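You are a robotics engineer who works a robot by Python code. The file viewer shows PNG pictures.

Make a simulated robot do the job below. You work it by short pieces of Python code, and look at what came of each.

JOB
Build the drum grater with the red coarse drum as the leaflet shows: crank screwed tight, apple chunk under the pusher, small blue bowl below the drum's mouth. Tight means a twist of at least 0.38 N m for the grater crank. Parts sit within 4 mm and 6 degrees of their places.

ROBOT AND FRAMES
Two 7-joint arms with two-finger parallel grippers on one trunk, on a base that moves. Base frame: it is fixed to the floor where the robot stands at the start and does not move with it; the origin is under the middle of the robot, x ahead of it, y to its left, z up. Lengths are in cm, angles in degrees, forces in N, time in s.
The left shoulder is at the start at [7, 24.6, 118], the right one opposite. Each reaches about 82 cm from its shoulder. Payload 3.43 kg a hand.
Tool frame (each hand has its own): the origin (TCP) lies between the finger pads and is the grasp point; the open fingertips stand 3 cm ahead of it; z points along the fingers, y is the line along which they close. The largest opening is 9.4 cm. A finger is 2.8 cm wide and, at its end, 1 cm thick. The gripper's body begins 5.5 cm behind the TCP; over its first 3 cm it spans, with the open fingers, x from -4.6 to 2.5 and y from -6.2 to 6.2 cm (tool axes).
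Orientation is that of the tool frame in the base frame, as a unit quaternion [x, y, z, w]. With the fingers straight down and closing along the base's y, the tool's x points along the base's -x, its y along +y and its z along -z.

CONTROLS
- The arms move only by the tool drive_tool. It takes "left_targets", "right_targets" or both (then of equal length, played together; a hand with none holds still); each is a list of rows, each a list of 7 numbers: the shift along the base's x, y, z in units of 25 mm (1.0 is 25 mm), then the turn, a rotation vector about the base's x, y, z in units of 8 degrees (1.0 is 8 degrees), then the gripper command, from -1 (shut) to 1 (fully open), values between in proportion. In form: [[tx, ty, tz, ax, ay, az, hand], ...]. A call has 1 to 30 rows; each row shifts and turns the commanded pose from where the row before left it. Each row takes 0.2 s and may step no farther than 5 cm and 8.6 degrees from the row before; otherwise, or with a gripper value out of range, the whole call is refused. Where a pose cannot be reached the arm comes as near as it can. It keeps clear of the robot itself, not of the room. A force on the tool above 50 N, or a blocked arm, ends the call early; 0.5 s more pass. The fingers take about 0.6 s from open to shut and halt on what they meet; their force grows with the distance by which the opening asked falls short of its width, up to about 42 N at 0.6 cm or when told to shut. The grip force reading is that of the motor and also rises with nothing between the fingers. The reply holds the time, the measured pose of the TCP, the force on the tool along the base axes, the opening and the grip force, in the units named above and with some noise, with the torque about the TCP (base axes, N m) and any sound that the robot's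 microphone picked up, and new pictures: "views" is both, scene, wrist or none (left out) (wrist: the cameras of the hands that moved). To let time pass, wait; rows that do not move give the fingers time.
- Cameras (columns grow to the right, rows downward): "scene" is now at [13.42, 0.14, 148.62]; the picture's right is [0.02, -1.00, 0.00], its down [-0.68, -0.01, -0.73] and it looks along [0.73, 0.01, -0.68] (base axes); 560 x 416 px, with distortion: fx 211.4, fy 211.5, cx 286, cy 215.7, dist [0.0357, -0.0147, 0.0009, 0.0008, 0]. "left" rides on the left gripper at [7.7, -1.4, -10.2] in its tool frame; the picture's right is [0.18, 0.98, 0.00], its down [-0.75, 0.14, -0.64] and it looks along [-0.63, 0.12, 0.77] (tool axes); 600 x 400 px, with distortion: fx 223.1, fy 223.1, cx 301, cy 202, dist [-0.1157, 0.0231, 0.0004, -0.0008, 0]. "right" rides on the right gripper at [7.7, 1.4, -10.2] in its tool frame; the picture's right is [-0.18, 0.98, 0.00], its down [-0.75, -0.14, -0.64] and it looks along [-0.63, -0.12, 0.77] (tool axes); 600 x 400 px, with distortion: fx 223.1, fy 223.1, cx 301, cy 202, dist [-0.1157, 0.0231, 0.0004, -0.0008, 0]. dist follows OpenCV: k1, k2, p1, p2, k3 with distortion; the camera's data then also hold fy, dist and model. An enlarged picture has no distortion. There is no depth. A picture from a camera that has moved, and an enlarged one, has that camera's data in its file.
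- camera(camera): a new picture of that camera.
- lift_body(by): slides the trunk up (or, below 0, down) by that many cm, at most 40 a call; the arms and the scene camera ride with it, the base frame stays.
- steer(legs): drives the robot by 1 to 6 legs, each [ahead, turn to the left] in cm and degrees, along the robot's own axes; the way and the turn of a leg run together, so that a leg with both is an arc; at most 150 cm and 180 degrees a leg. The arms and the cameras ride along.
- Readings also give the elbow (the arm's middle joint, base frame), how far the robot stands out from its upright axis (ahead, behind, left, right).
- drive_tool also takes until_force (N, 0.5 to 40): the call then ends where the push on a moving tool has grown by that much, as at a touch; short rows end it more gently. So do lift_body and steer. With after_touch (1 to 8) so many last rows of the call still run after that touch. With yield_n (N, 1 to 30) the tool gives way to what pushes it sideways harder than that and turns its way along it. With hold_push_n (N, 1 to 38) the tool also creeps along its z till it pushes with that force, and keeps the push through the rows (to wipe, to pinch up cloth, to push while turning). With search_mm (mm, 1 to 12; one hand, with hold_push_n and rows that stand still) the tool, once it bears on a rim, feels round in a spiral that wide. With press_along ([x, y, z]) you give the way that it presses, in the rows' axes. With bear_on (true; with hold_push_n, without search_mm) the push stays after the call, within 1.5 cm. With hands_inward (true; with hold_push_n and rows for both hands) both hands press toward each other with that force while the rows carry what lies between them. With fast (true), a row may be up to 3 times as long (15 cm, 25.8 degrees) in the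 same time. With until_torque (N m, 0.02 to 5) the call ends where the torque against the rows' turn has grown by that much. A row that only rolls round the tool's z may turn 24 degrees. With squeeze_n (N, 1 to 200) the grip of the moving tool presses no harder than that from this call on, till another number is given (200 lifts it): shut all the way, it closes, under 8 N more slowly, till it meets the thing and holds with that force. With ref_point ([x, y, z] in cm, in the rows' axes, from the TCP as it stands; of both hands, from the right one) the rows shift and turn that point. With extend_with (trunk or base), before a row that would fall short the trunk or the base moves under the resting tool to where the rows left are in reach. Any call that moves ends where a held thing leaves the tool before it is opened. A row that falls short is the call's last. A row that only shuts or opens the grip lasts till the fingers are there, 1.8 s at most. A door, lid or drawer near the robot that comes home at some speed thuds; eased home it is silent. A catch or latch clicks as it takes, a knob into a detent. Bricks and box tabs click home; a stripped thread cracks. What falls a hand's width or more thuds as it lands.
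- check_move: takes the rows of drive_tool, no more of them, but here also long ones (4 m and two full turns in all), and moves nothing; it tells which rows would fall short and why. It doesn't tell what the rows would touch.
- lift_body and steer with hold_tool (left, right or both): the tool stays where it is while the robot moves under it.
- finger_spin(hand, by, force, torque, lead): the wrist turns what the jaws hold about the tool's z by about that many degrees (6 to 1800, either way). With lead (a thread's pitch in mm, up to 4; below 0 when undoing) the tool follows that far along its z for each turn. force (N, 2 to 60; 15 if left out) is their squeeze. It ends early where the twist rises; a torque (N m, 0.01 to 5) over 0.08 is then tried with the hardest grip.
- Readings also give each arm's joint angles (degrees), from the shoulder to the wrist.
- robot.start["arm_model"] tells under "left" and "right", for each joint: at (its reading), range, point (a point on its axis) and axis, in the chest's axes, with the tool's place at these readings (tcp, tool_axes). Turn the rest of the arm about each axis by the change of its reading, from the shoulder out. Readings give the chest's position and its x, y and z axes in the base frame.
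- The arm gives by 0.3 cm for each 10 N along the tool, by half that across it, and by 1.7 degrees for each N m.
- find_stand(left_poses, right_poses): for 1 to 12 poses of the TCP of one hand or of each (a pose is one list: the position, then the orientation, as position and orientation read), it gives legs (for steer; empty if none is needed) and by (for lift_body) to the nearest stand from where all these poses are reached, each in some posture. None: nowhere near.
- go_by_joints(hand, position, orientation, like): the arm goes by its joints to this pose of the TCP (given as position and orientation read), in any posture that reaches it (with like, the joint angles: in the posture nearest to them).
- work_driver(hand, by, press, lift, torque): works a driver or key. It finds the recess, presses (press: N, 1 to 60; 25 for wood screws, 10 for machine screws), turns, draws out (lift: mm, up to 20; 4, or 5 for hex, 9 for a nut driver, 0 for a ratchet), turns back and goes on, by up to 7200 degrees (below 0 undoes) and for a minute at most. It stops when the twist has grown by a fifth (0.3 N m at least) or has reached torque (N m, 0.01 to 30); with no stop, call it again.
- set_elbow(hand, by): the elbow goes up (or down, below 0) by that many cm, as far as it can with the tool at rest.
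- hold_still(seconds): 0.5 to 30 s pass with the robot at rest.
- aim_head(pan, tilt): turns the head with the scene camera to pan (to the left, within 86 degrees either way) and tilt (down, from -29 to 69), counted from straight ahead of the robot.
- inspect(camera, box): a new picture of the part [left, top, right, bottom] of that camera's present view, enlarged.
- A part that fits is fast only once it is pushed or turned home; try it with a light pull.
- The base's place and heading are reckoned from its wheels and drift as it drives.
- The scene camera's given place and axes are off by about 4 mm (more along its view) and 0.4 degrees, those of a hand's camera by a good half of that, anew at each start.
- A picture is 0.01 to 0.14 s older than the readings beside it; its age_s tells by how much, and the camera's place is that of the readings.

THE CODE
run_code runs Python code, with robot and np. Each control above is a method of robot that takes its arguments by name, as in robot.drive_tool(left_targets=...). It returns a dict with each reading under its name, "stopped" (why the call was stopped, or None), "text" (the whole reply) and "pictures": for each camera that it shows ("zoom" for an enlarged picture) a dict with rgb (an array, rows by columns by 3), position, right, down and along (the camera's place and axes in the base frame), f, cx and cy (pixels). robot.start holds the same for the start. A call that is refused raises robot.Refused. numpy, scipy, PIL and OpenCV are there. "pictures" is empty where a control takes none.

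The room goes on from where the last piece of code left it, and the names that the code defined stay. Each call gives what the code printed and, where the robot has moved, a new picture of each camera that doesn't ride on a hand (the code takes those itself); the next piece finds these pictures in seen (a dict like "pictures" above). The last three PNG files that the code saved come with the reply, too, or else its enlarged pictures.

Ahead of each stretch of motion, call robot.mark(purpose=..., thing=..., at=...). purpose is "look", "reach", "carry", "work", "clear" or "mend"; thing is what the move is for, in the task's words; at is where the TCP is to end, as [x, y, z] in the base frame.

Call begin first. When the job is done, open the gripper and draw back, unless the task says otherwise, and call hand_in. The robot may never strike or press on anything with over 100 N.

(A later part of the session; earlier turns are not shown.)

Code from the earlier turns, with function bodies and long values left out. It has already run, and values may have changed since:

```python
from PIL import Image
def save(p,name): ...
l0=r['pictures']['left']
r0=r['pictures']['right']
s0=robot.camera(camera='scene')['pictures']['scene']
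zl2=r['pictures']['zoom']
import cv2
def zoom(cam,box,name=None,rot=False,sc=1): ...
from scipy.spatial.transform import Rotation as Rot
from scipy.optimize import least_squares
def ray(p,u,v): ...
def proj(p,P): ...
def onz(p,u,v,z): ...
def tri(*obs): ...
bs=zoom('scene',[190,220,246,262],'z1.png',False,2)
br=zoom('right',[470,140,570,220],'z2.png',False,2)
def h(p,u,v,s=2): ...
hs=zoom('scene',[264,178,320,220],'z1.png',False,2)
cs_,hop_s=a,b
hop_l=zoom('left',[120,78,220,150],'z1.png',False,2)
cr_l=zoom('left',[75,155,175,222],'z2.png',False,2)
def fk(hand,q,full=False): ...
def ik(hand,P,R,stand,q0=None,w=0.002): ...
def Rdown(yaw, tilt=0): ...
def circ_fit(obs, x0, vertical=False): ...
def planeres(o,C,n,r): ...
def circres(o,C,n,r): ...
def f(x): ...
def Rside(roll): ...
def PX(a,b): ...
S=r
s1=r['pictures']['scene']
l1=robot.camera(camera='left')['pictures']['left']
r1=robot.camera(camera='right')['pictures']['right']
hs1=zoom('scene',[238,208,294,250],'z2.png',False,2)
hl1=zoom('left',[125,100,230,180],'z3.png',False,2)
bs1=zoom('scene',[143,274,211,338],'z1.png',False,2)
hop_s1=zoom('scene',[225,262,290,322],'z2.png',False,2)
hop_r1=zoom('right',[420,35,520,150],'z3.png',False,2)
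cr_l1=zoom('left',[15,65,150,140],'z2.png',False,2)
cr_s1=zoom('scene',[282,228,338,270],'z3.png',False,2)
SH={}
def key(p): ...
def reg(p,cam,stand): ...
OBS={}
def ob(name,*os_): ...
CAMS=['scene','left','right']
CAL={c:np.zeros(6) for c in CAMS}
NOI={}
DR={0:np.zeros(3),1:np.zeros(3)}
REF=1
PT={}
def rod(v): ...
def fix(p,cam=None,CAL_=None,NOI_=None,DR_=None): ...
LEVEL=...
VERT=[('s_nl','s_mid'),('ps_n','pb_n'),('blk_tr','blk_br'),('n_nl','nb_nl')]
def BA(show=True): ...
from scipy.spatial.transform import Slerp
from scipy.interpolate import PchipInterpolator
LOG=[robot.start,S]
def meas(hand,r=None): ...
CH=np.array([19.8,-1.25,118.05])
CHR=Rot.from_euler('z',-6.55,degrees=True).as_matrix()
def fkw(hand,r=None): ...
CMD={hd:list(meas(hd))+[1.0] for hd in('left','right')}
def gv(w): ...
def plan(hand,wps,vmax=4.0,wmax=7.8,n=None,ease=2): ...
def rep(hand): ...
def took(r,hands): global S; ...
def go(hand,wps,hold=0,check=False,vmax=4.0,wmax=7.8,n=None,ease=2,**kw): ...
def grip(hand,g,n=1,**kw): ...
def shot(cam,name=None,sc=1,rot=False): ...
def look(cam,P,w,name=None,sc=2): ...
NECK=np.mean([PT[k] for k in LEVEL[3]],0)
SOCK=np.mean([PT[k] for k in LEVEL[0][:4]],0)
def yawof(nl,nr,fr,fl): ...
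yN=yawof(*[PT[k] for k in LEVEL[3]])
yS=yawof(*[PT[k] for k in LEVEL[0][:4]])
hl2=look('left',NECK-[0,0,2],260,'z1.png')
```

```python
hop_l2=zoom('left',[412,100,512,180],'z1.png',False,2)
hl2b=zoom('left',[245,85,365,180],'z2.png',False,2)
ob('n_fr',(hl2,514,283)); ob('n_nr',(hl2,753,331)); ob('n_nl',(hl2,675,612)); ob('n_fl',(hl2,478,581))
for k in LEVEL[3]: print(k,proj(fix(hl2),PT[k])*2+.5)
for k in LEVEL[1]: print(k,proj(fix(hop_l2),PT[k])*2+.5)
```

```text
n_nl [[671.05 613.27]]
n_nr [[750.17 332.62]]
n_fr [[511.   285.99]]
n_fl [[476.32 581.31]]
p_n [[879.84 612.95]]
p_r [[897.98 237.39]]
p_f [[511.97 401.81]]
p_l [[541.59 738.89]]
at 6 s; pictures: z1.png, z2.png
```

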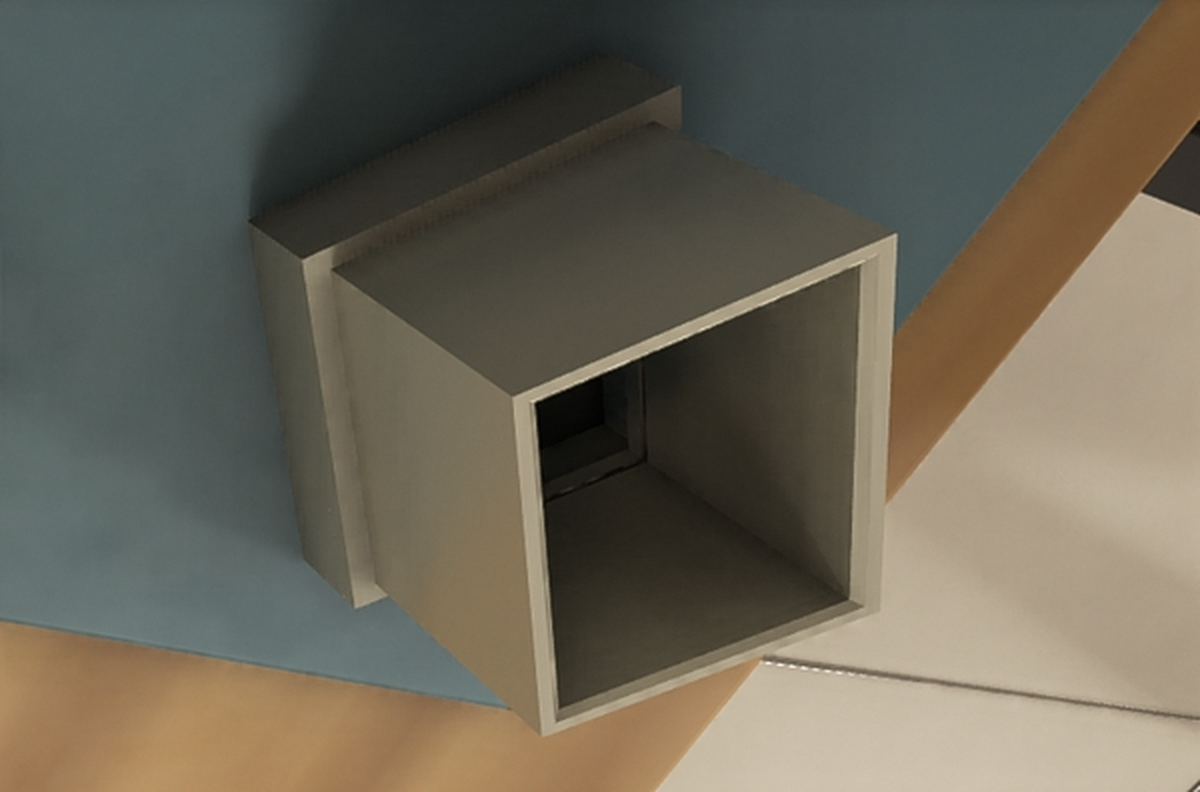

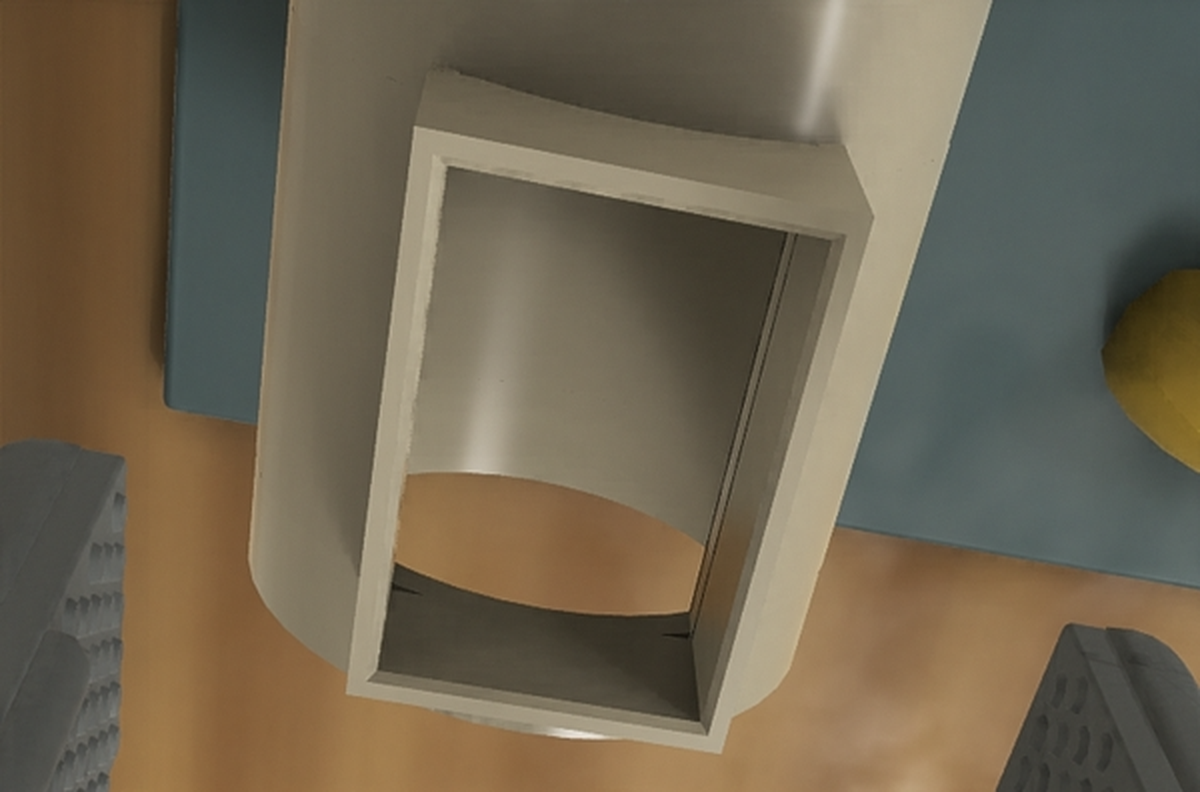

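```python
for k in LEVEL[3]: OBS[k].pop()
ob('n_fr',(hl2b,414,126)); ob('n_nr',(hl2b,874,217)); ob('n_nl',(hl2b,722,754)); ob('n_fl',(hl2b,346,694))
ob('p_n',(hop_l2,880,611)); ob('p_r',(hop_l2,897,233)); ob('p_f',(hop_l2,513,397)); ob('p_l',(hop_l2,542,737)); ob('ps_r',(hop_l2,681,85)); ob('ps_l',(hop_l2,354,608))
BA(['n_','s_','hub'])
NECK=np.mean([PT[k] for k in LEVEL[3]],0); SOCK=np.mean([PT[k] for k in LEVEL[0][:4]],0)
yN=yawof(*[PT[k] for k in LEVEL[3]]); yS=yawof(*[PT[k] for k in LEVEL[0][:4]]); print(NECK,yN,SOCK,yS)
def onplane(p,u,v,P0,n):
    o,d=ray(p,u,v); return o+d*((np.array(P0)-o)@n)/(d@n)
def totool(hand,X):
    P,R=meas(hand); return R.T@(X-P)
P,R=meas('left'); fz=fix(hl2)
for n,(u,v),y in [('tipA',(362,457),-3.75),('tipB',(857,545),3.75),('tipB2',(800,680),3.75)]: print(n,totool('left',onplane(*h(fz,u,v),P+R[:,1]*y,R[:,1])))
for n,(u,v) in [('a',(310,449)),('b',(248,533)),('c',(200,537)),('d',(130,640)),('e',(38,773))]: print(n,totool('left',onplane(*h(fz,u,v),P+R[:,0]*1.3,R[:,0])))
assert np.linalg.norm(NECK-[82.97,-.21,100.72])<.3
go('left',[([NECK[0],NECK[1],NECK[2]+1.2],Rdown(90+yN),gv(6.5))],vmax=2)
grip('left',-1)
hl3=look('left',NECK,300,'z1.png'); hs3=look('scene',NECK-[0,0,4],70,'z2.png')
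```

```text
s_nl [62.94 28.62 95.48] [0.12 0.13 0.19] [0.4 0.2 0.  0.5]
s_nr [64.07 25.   95.47] [0.11 0.11 0.19] [0.5 0.6 0.5 0.2]
s_fr [66.92 25.89 95.49] [0.11 0.12 0.19] [0.1 0.2 0.1]
s_fl [65.78 29.51 95.49] [0.12 0.13 0.19] [0.1 0.3 0.3]
s_mid [62.94 28.62 92.26] [0.12 0.13 0.2 ] [0.6 0.3 0.9 0.2]
hub [ 83.77 -11.72  88.58] [0.11 0.11 0.21] [0.3 0.4 0.2]
n_nl [ 81.31   3.06 100.79] [0.08 0.07 0.16] [0.7 0.4 0.5 0.3]
n_nr [ 80.37  -2.84 100.76] [0.08 0.08 0.16] [1.6 1.4 0.4 0.1]
n_fr [ 84.59  -3.52 100.76] [0.08 0.08 0.17] [0.5 0.4 0.3 0.1]
n_fl [ 85.54   2.37 100.76] [0.08 0.08 0.17] [0.7 0.2 0.2]
scene [ 0.18 -0.08 -0.52 -0.12 -0.09  0.23] [0.16 0.14 0.24 0.07 0.12 0.11]
left [-0.15  0.04  0.07 -0.04 -0.07 -0.07] [0.08 0.11 0.12 0.09 0.1  0.11]
right [ 0.1  -0.08 -0.02  0.03  0.09  0.03] [0.15 0.13 0.14 0.12 0.13 0.13]
{1: array([0., 0., 0.]), 0: array([ 0.29, -0.08,  0.34])} rms px 0.5476321333643096
[ 82.95  -0.23 100.77] -9.2015061382719 [64.93 27.25 95.48] 17.397643734741862
tipA [ 1.73 -3.75  2.02]
tipB [1.38 3.75 2.66]
tipB2 [-1.34  3.75  2.68]
a [ 1.3  -4.66  2.87]
b [ 1.3  -4.82  0.27]
c [ 1.3  -5.32  0.  ]
d [ 1.3  -5.33 -2.19]
e [ 1.3  -5.36 -4.22]
  | left joints allow a turn about the tool's z of: [340.0, -50.0]
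left t 7.4 P [ 83.04  -0.26 101.84] dP [ 0.09 -0.03 -0.13] dFK [ 0.02 -0.08 -0.04] dR [ 0.    0.   -0.13] F [-0.2, -0.7, 0.0] T [-0.03, 0.01, 0.0] open 6.48 0.0 q [123.3, -13.2, 10.2, 54.9, 21.2, -79.8, 127.0] chest [19.82, -1.16, 118.04]
  | left_mean force: [0.44, 0.14, 0.36]
  | right_mean force: [0.17, 0.1, 0.0]
  | left joints allow a turn about the tool's z of: [340.0, -50.0]
left t 8.3 P [ 83.    -0.25 101.84] dP [ 0.05 -0.02 -0.13] dFK [-0.07 -0.12 -0.05] dR [ 0.06 -0.25 -0.13] F [0.2, 0.1, 0.6] T [-0.02, -0.13, 0.02] open 4.26 41.9 q [123.7, -13.3, 10.2, 55.6, 21.0, -79.1, 126.8] chest [19.82, -1.16, 118.04]
at 8 s; pictures: scene, z1.png, z2.png
```

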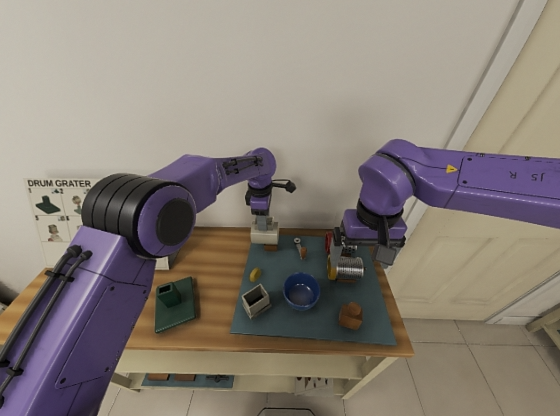

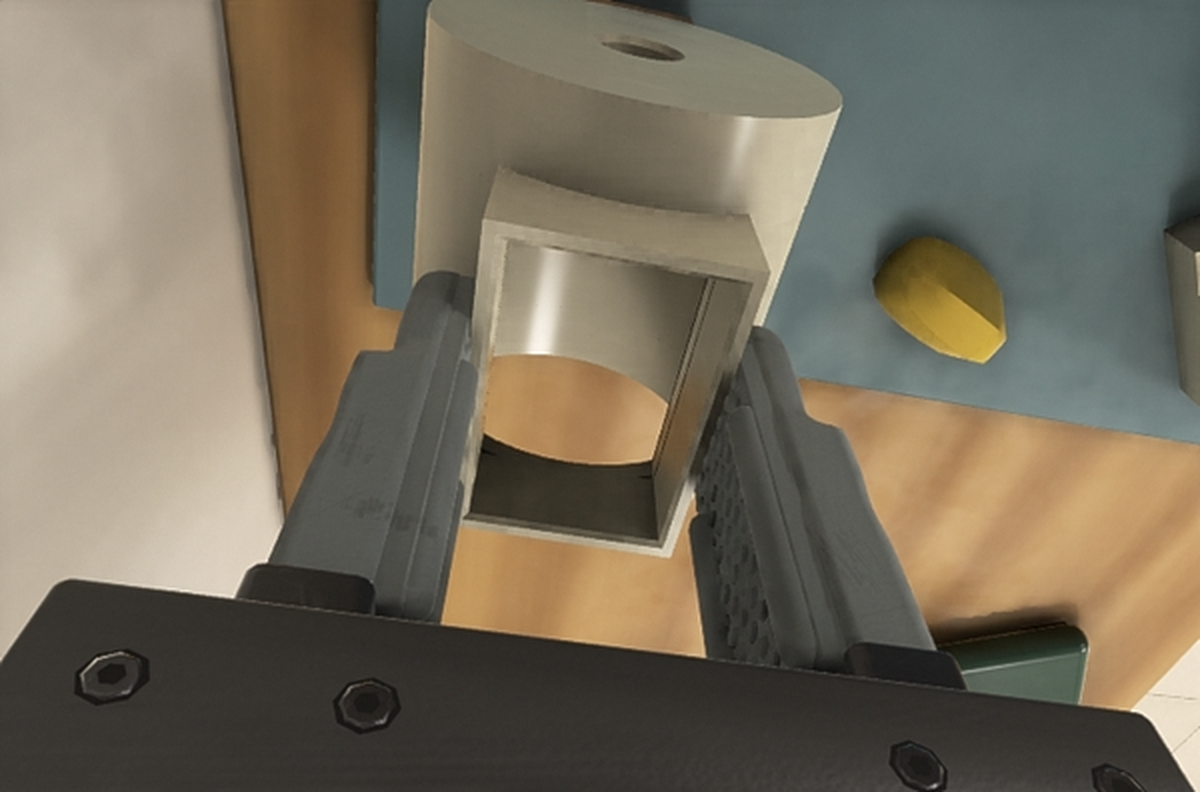

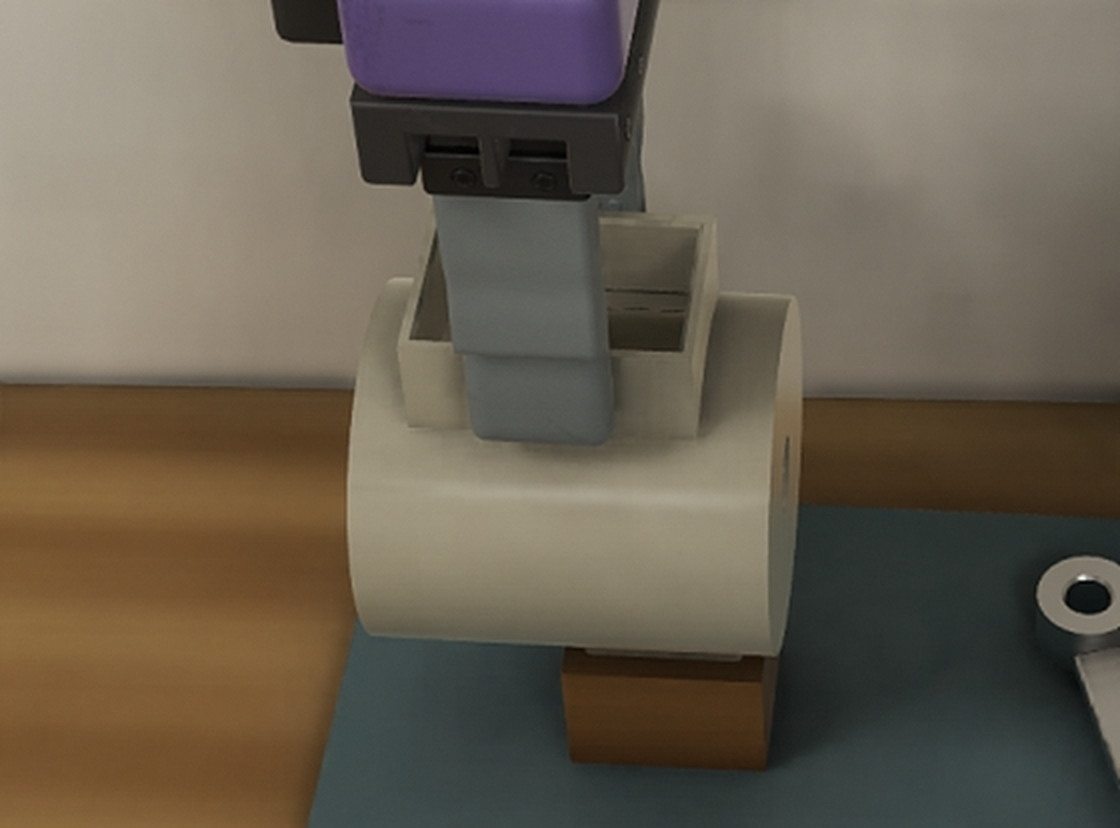

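```python
def axes(y): 
    a=np.radians(y); return np.array([np.cos(a),np.sin(a),0]),np.array([np.sin(a),-np.cos(a),0])
ef,er=axes(yS)
HP=SOCK-1.75*er; HP[2]=101.9+5.1
robot.mark(purpose='carry',thing='grater housing',at=HP.tolist())
go('left',[(CMD['left'][0]+[0,0,5],None,None)],vmax=1.5)
hs4=look('scene',NECK-[0,0,3],80,'z1.png')
hr4=look('right',NECK-[0,0,6],120,'z2.png')
go('left',[([78,8,112],Rdown(88),None),(HP+[0,0,4.3],Rdown(90+yS),None)],check=True)
```

```text
STOPPED: stopped in row 6 (left hand): the held thing left the tool; the commanded pose is now the measured one
  | left joints allow a turn about the tool's z of: [340.0, -40.0]
  | stopped in row 6 (left hand): the held thing left the tool; the commanded pose is now the measured one
left t 9.8 P [ 82.92  -0.32 106.72] dP [-0.03 -0.09 -0.25] dFK [-0.05 -0.07 -0.23] dR [-0.01 -0.16 -0.13] F [1.1, 0.3, 0.6] T [0.02, -0.02, -0.02] open 0.0 30.8 q [127.2, -12.6, 11.2, 53.3, 23.6, -86.5, 129.5] chest [19.8, -1.16, 118.04]
12 every row is in reach
at 10 s; pictures: scene, z1.png, z2.png
```

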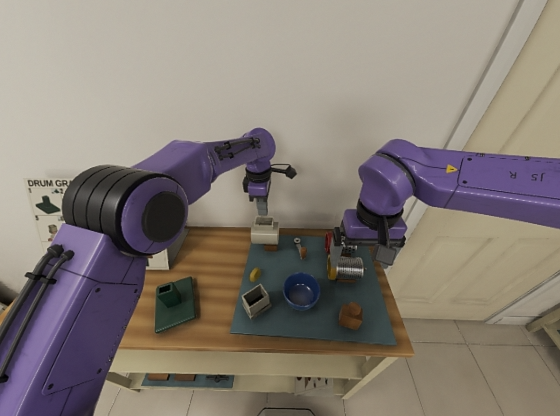

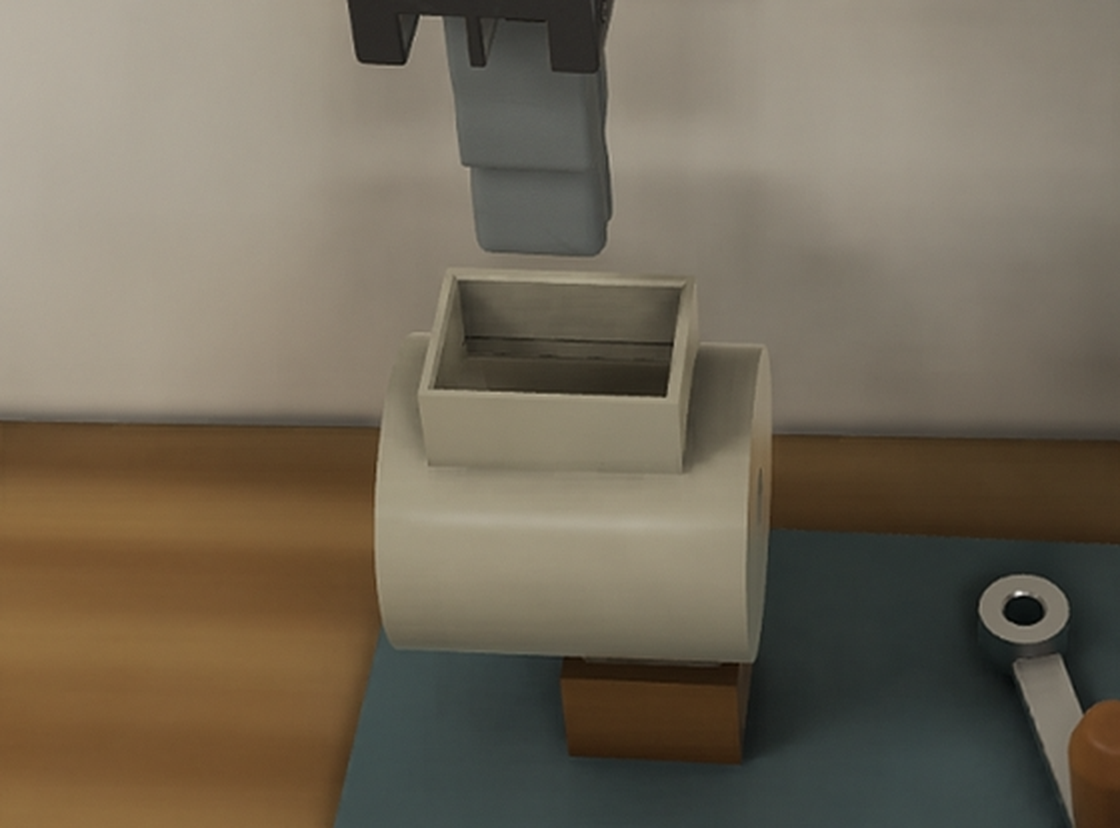

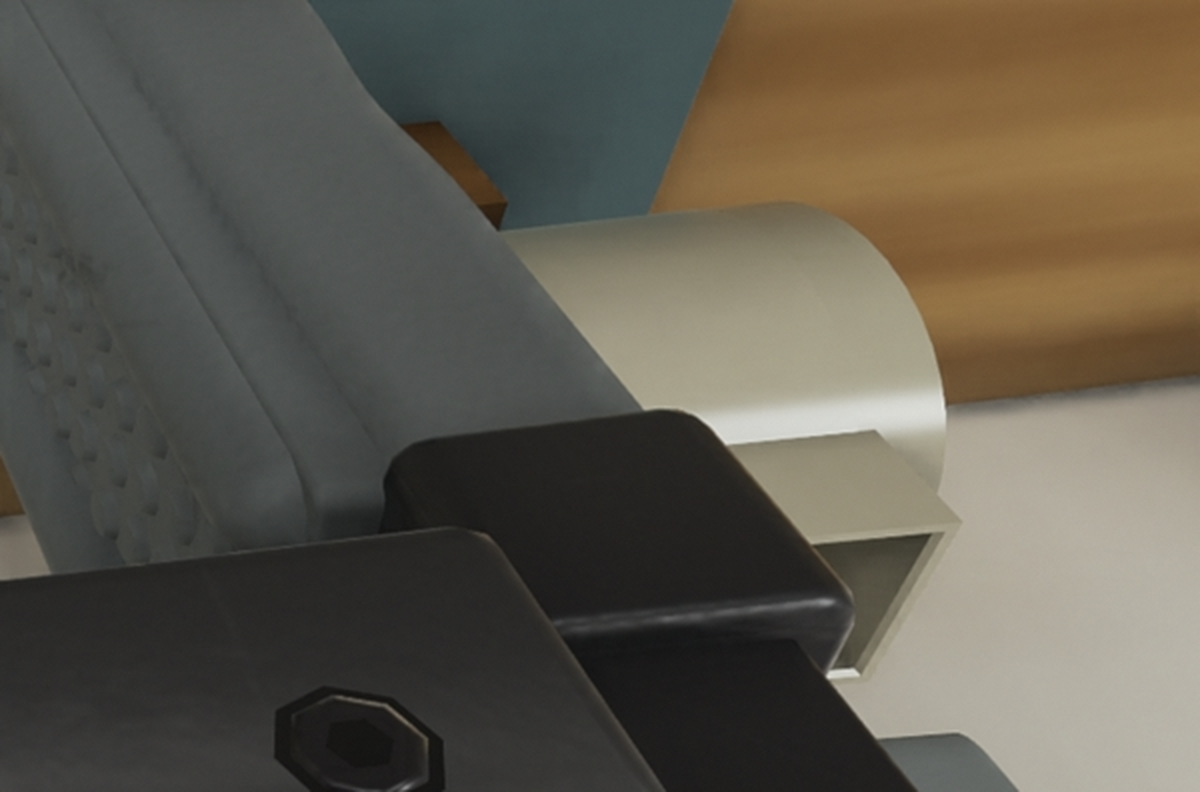

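```python
def overlay(z,pts,name,sc=2,lines=None):
    im=cv2.resize(z['rgb'],None,fx=sc,fy=sc,interpolation=cv2.INTER_LANCZOS4); fz=fix(z)
    if len(pts):
        for u,v in (proj(fz,pts)+.5)*sc-.5: cv2.circle(im,(int(round(u)),int(round(v))),3,(255,0,255),1)
    for L in lines or []:
        q=(proj(fz,L)+.5)*sc-.5; cv2.polylines(im,[np.round(q*16).astype(np.int32)],False,(0,255,255),1,cv2.LINE_AA,4)
    Image.fromarray(im).save(name)
hs5=look('scene',NECK-[0,0,6],62); hl5=look('left',NECK-[0,1,2],200)
K=[PT[k] for k in PT if k[0] in 'nb']
overlay(hs5,K,'z1.png'); overlay(hl5,K,'z2.png')
print(S['text'])
lf2=zoom('scene',[62,188,104,219],'z3.png',False,2)
```

```text
time: 9.8
left_position: [82.92, -0.32, 106.72]
left_orientation: [-0.647, 0.762, -0.001, 0.001]
left_contact_force: [1.1, 0.3, 0.6]
left_wrist_torque: [0.02, -0.02, -0.02]
left_opening: 0.0
left_grasp_force: 30.8
left_joint angles: [127.2, -12.6, 11.2, 53.3, 23.6, -86.5, 129.5]
left_elbow: [52.74, 12.95, 133.09]
right_position: [57.51, -20.49, 113.58]
right_orientation: [0.059, 0.998, 0.0, -0.001]
right_contact_force: [-0.7, -0.5, 0.9]
right_wrist_torque: [0.0, 0.0, -0.02]
right_opening: 9.4
right_grasp_force: 0.0
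right_joint angles: [145.7, 43.3, 55.9, 118.8, 97.9, 97.3, -149.2]
right_elbow: [35.87, -46.17, 135.61]
left joints allow a turn about the tool's z of: [340.0, -40.0]
trunk travel left (down, up): [-76.1, 7.9]
robot x, y, heading: [19.72, -1.35, -6.4]
stands out: [68.5, 27.2, 31.1, 50.3]
chest position: [19.8, -1.16, 118.04]
chest axes: [[0.9935, -0.1141, 0.0], [0.1141, 0.9935, 0.0001], [0.0, -0.0001, 1.0]]
head pan, tilt: [1.0, 42.8]
stopped in row 6 (left hand): the held thing left the tool; the commanded pose is now the measured one
at 10 s; pictures: z1.png, z2.png, z3.png
```

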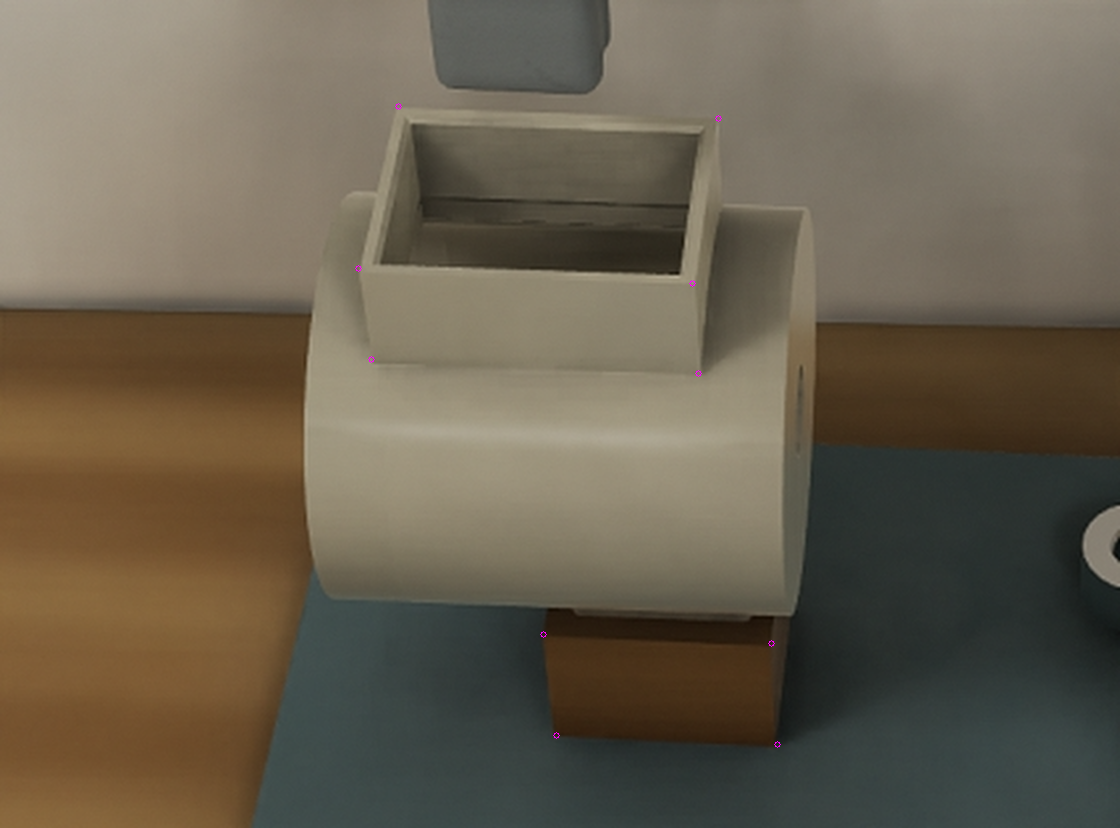

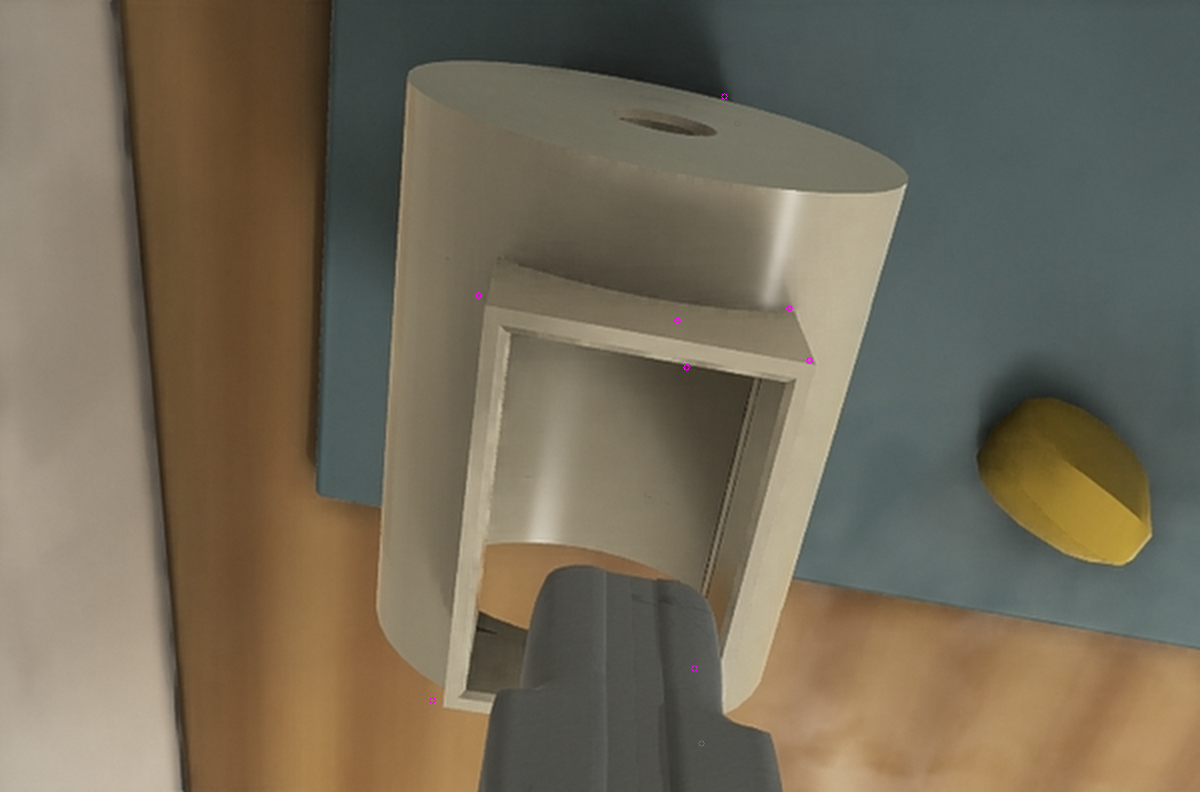

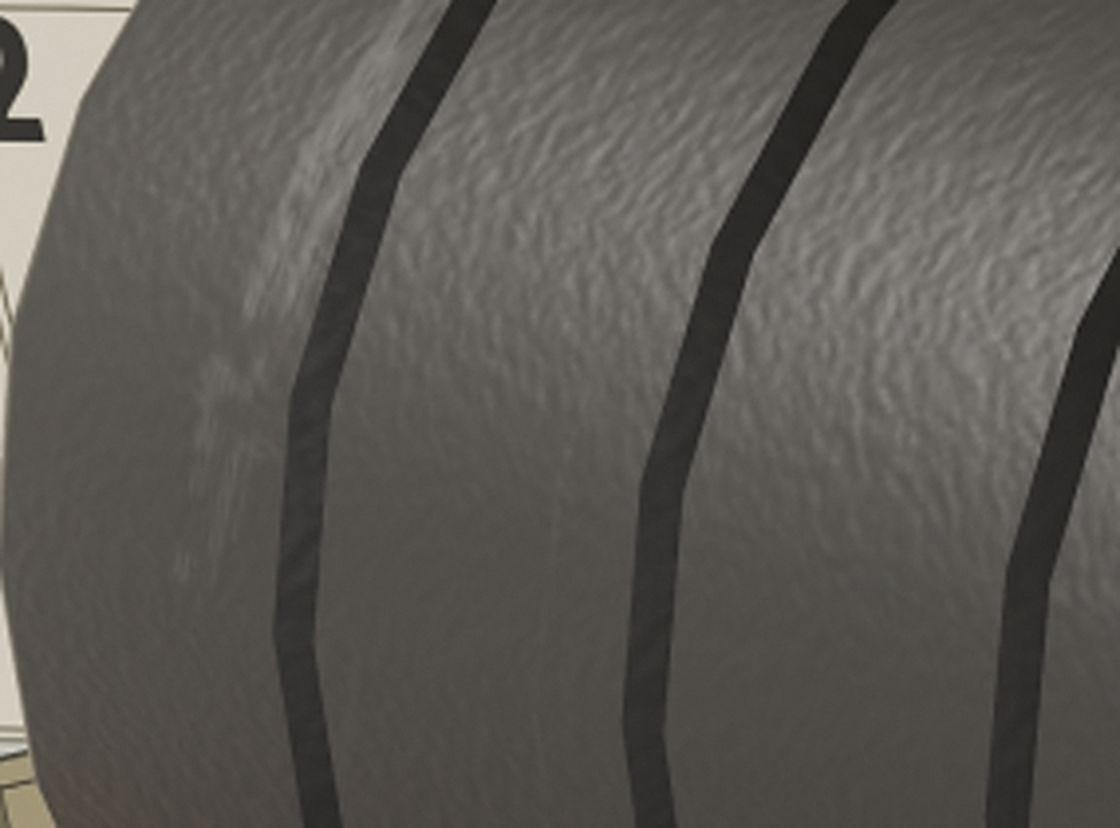

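```python
def run(hand,rows,end,**kw):
    r=robot.drive_tool(**{hand+'_targets':rows},**kw); CMD[hand]=list(end); took(r,[hand])
    if r['stopped']: resync(hand)
    return r
def est(hand):
    P,R=meas(hand); c=np.array(S['chest position']); p,Rf=fk(hand,S[hand+'_joint angles']); Ca=np.array(S['chest axes']).T
    return (P+c+Ca@p)/2, R
def resync(hand):
    P,R=meas(hand); CMD[hand]=[P,R,CMD[hand][2]]
def seq(hand,*segs):
    """join several planned stretches into one list of rows"""
    keep=list(CMD[hand]); rows=[]
    for wps,kw in segs:
        rr,end=plan(hand,wps,**kw); rows+=rr; CMD[hand]=end
    CMD[hand]=keep; return rows,end
efN,erN=axes(yN)
G=NECK+1.75*erN+[-.02,0,0]; G[2]=96.4
robot.mark(purpose='mend',thing='grater housing',at=G.tolist())
rows,end=seq('left',([([G[0],G[1],105.3],Rdown(90+yN),1)],dict(n=4,ease=0)),([(G,None,1)],dict(vmax=2.2,ease=1)))
for r_ in rows: r_[6]=1
run('left',rows,end)
grip('left',-1)
hl6=look('left',G,330,'z1.png'); hs6=look('scene',G,80,'z2.png')
```

```text
| left joints allow a turn about the tool's z of: [330.0, -50.0]
left t 12.5 P [82.55 -1.89 96.47] dP [-0.1   0.07  0.07] dFK [-0.11  0.02  0.09] dR [ 0.07 -0.09 -0.2 ] F [0.3, -0.1, -0.8] T [0.01, -0.01, -0.04] open 9.34 0.0 q [117.1, -14.1, 12.1, 53.7, 15.5, -73.9, 128.1] chest [19.84, -1.04, 117.93]
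  | left_mean force: [0.23, 0.18, 0.1]
  | right_mean force: [0.08, -0.09, -0.04]
  | left joints allow a turn about the tool's z of: [330.0, -50.0]
left t 13.2 P [82.57 -1.85 96.47] dP [-0.08  0.11  0.07] dFK [-0.04 -0.02  0.14] dR [-0.01 -0.16 -0.2 ] F [-1.2, 0.9, 0.7] T [0.03, 0.01, 0.0] open 7.76 41.8 q [117.1, -14.1, 12.1, 53.6, 15.5, -73.8, 128.0] chest [19.84, -1.03, 117.93]
at 13 s; pictures: scene, z1.png, z2.png
```

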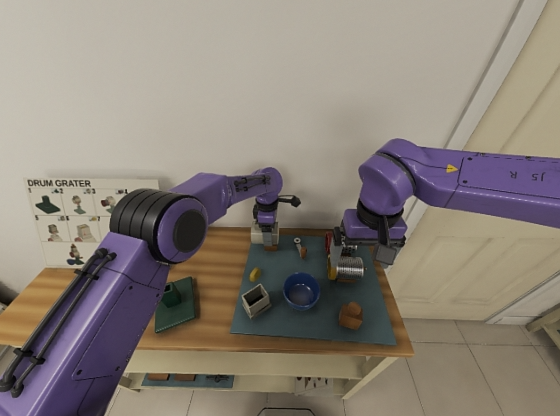

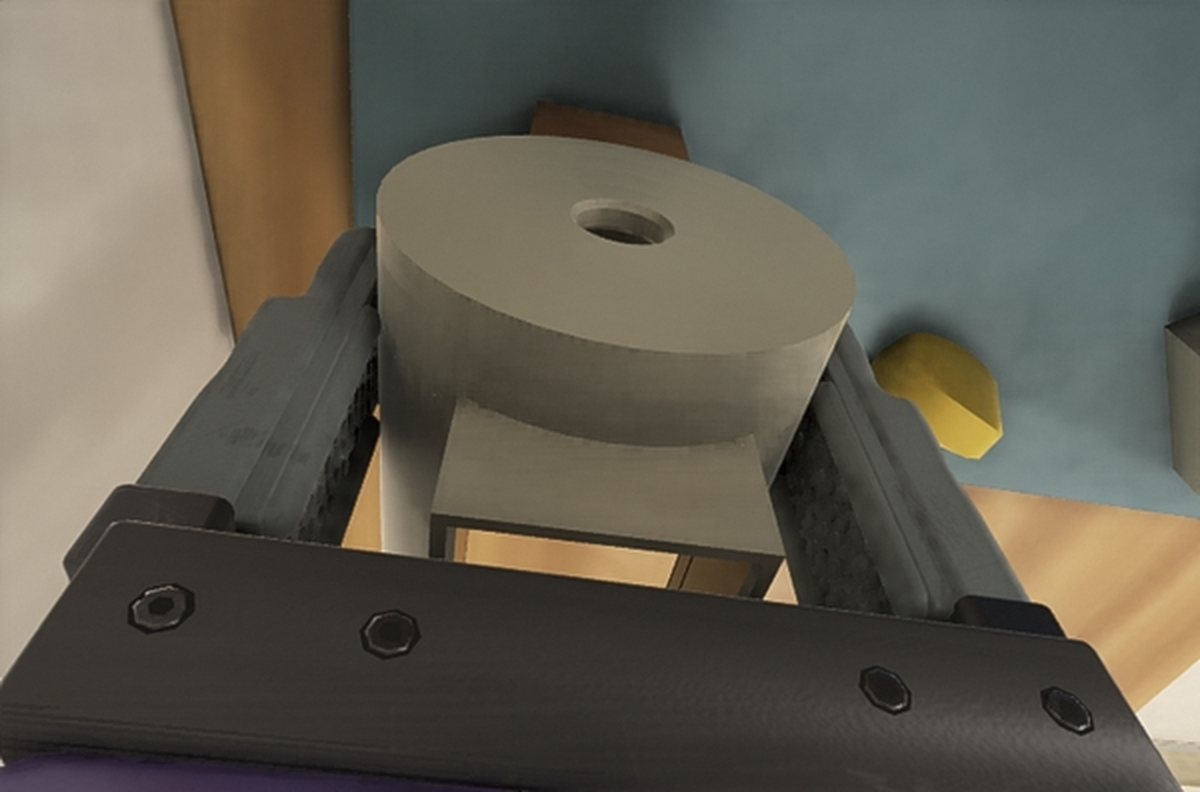

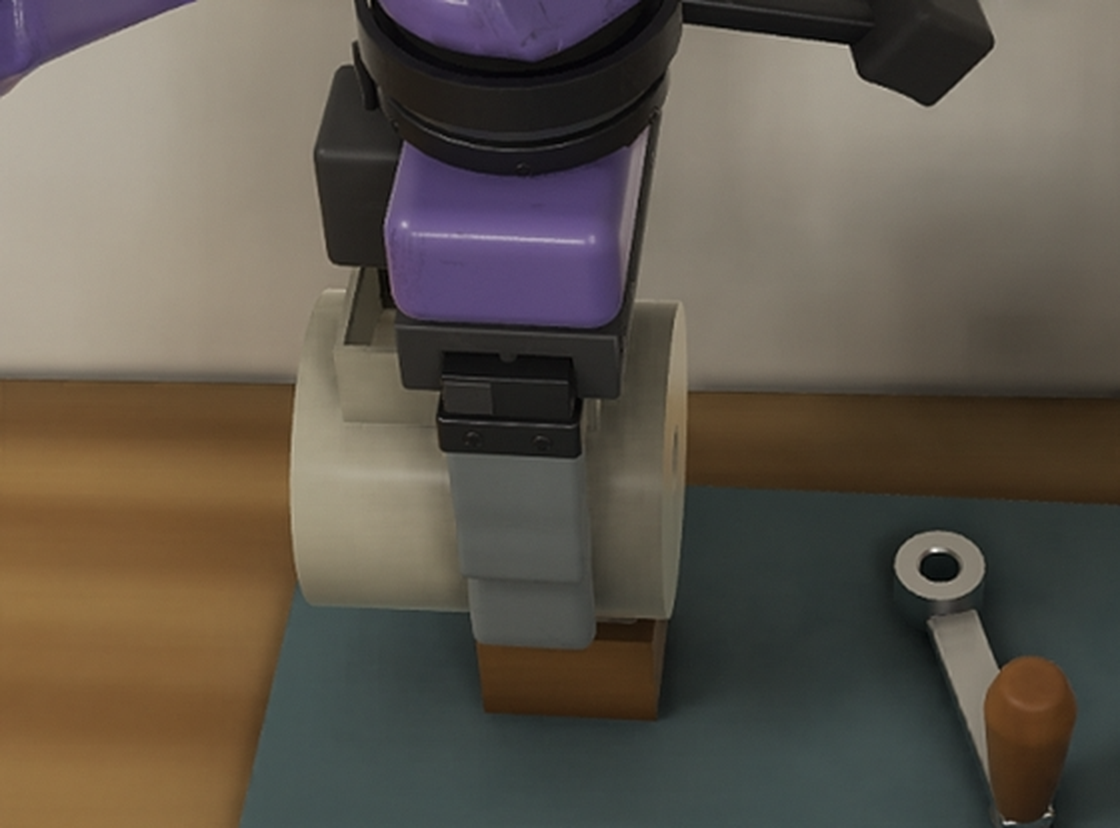

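```python
HP=SOCK.copy(); HP[2]=96.45+5.1
robot.mark(purpose='carry',thing='grater housing',at=HP.tolist())
go('left',[(CMD['left'][0]+[0,0,4.5],None,None)],vmax=.45,until_force=10)
hl7=look('left',G,330,'z1.png'); hs7=look('scene',G,80,'z2.png')
```

```text
| left joints allow a turn about the tool's z of: [340.0, -40.0]
left t 16.3 P [ 82.6   -1.99 100.94] dP [-0.05 -0.03  0.04] dFK [-0.02  0.06  0.11] dR [-0.09 -0.07 -0.2 ] F [-0.2, 0.0, -2.5] T [-0.02, 0.01, 0.01] open 7.76 42.0 q [121.5, -13.4, 13.2, 53.5, 17.8, -79.5, 129.8] chest [19.88, -1.04, 117.93]
at 16 s; pictures: scene, z1.png, z2.png
```

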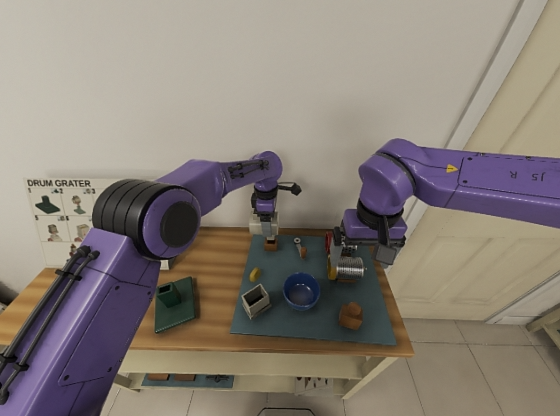

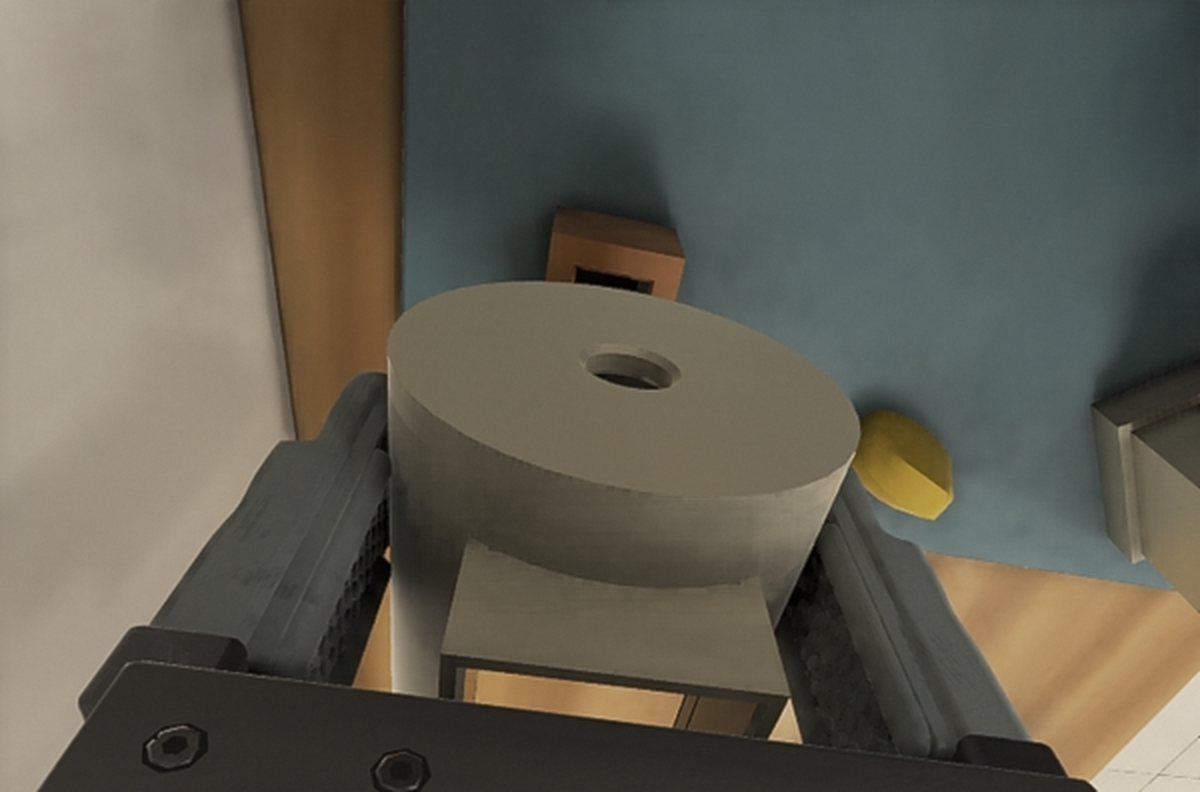

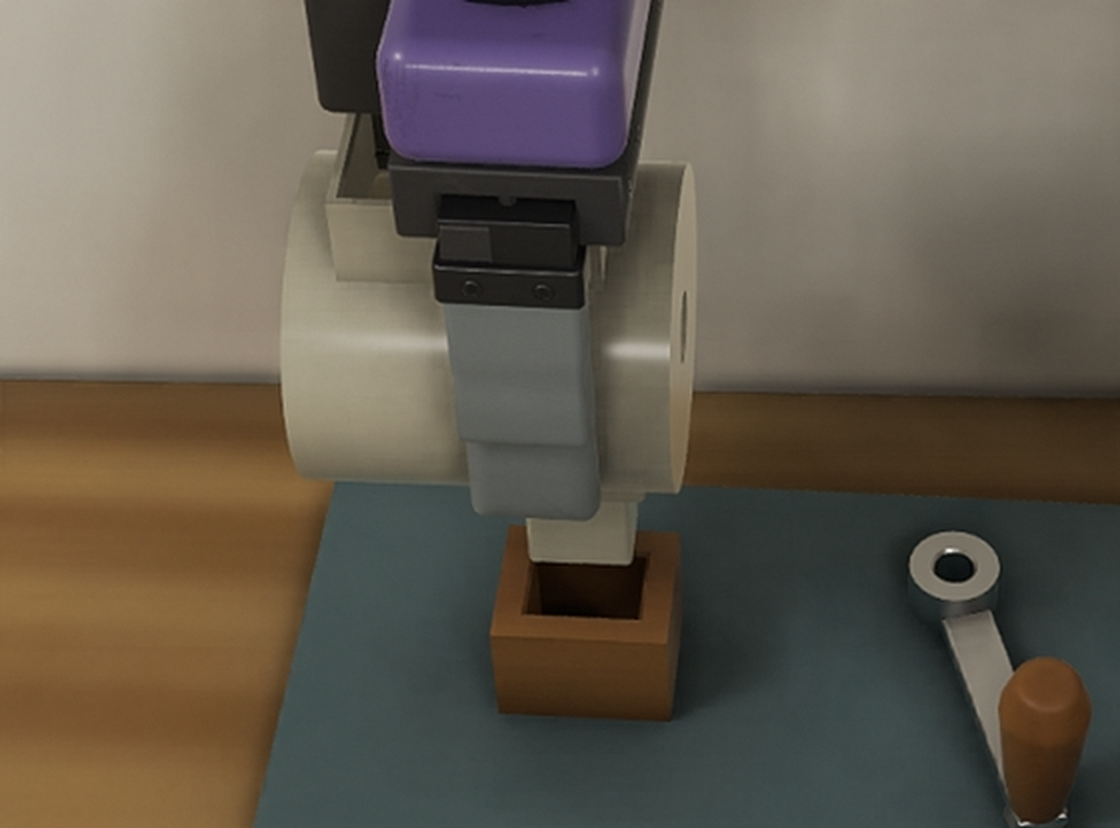

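```python
fz=fix(hs7); zb=PT['blk_tr'][2]
B=[onz(*h(fz,u,v),zb) for u,v in [(490,636),(672,642),(681,534),(511,527)]]; print(np.array(B),np.mean(B,0),yawof(*B))
print([onz(*h(fz,u,v),zb) for u,v in [(522,615),(641,619),(650,553)]])
Bc=np.mean(B,0)
print('tenon bottom',[onplane(*h(fz,u,v),Bc-.9*efN,efN) for u,v in [(530,561),(633,564)]])
print('block in tool',(Bc-G)@efN,(Bc-G)@erN)
A=SOCK.copy(); A[2]=96.4+5.1+3.0+1.0
go('left',[([78.5,7,106.5],Rdown(88),None),(A,Rdown(90+yS),None)],vmax=3.5)
s8=shot('scene'); hl8=look('left',SOCK,200,'z1.png'); hs8=look('scene',SOCK+[0,0,2],80,'z2.png'); hr8=look('right',SOCK+[0,0,2],100,'z3.png')
```

```text
[[81.11  0.55 90.39]
 [80.45 -4.01 90.39]
 [84.01 -4.49 90.39]
 [84.71 -0.08 90.39]] [82.57 -2.01 90.39] -8.695556183124484
[array([81.71, -0.27, 90.39]), array([81.27, -3.28, 90.39]), array([83.44, -3.64, 90.39])]
tenon bottom [array([81.89, -0.6 , 92.25]), array([81.47, -3.17, 92.31])]
block in tool -0.07295750883854804 0.060066040441451675
  | left joints allow a turn about the tool's z of: [300.0, -80.0]
left t 19.5 P [ 64.77  27.44 105.49] dP [-0.16  0.19 -0.01] dFK [-0.15  0.06 -0.02] dR [-0.25  0.04  0.01] F [1.2, 0.7, -3.0] T [-0.02, -0.01, -0.01] open 7.76 42.0 q [168.5, 8.4, -12.1, 120.9, 6.9, -54.0, 119.6] chest [19.82, -1.12, 118.08]
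at 19 s; pictures: scene, z1.png, z2.png, z3.png
```

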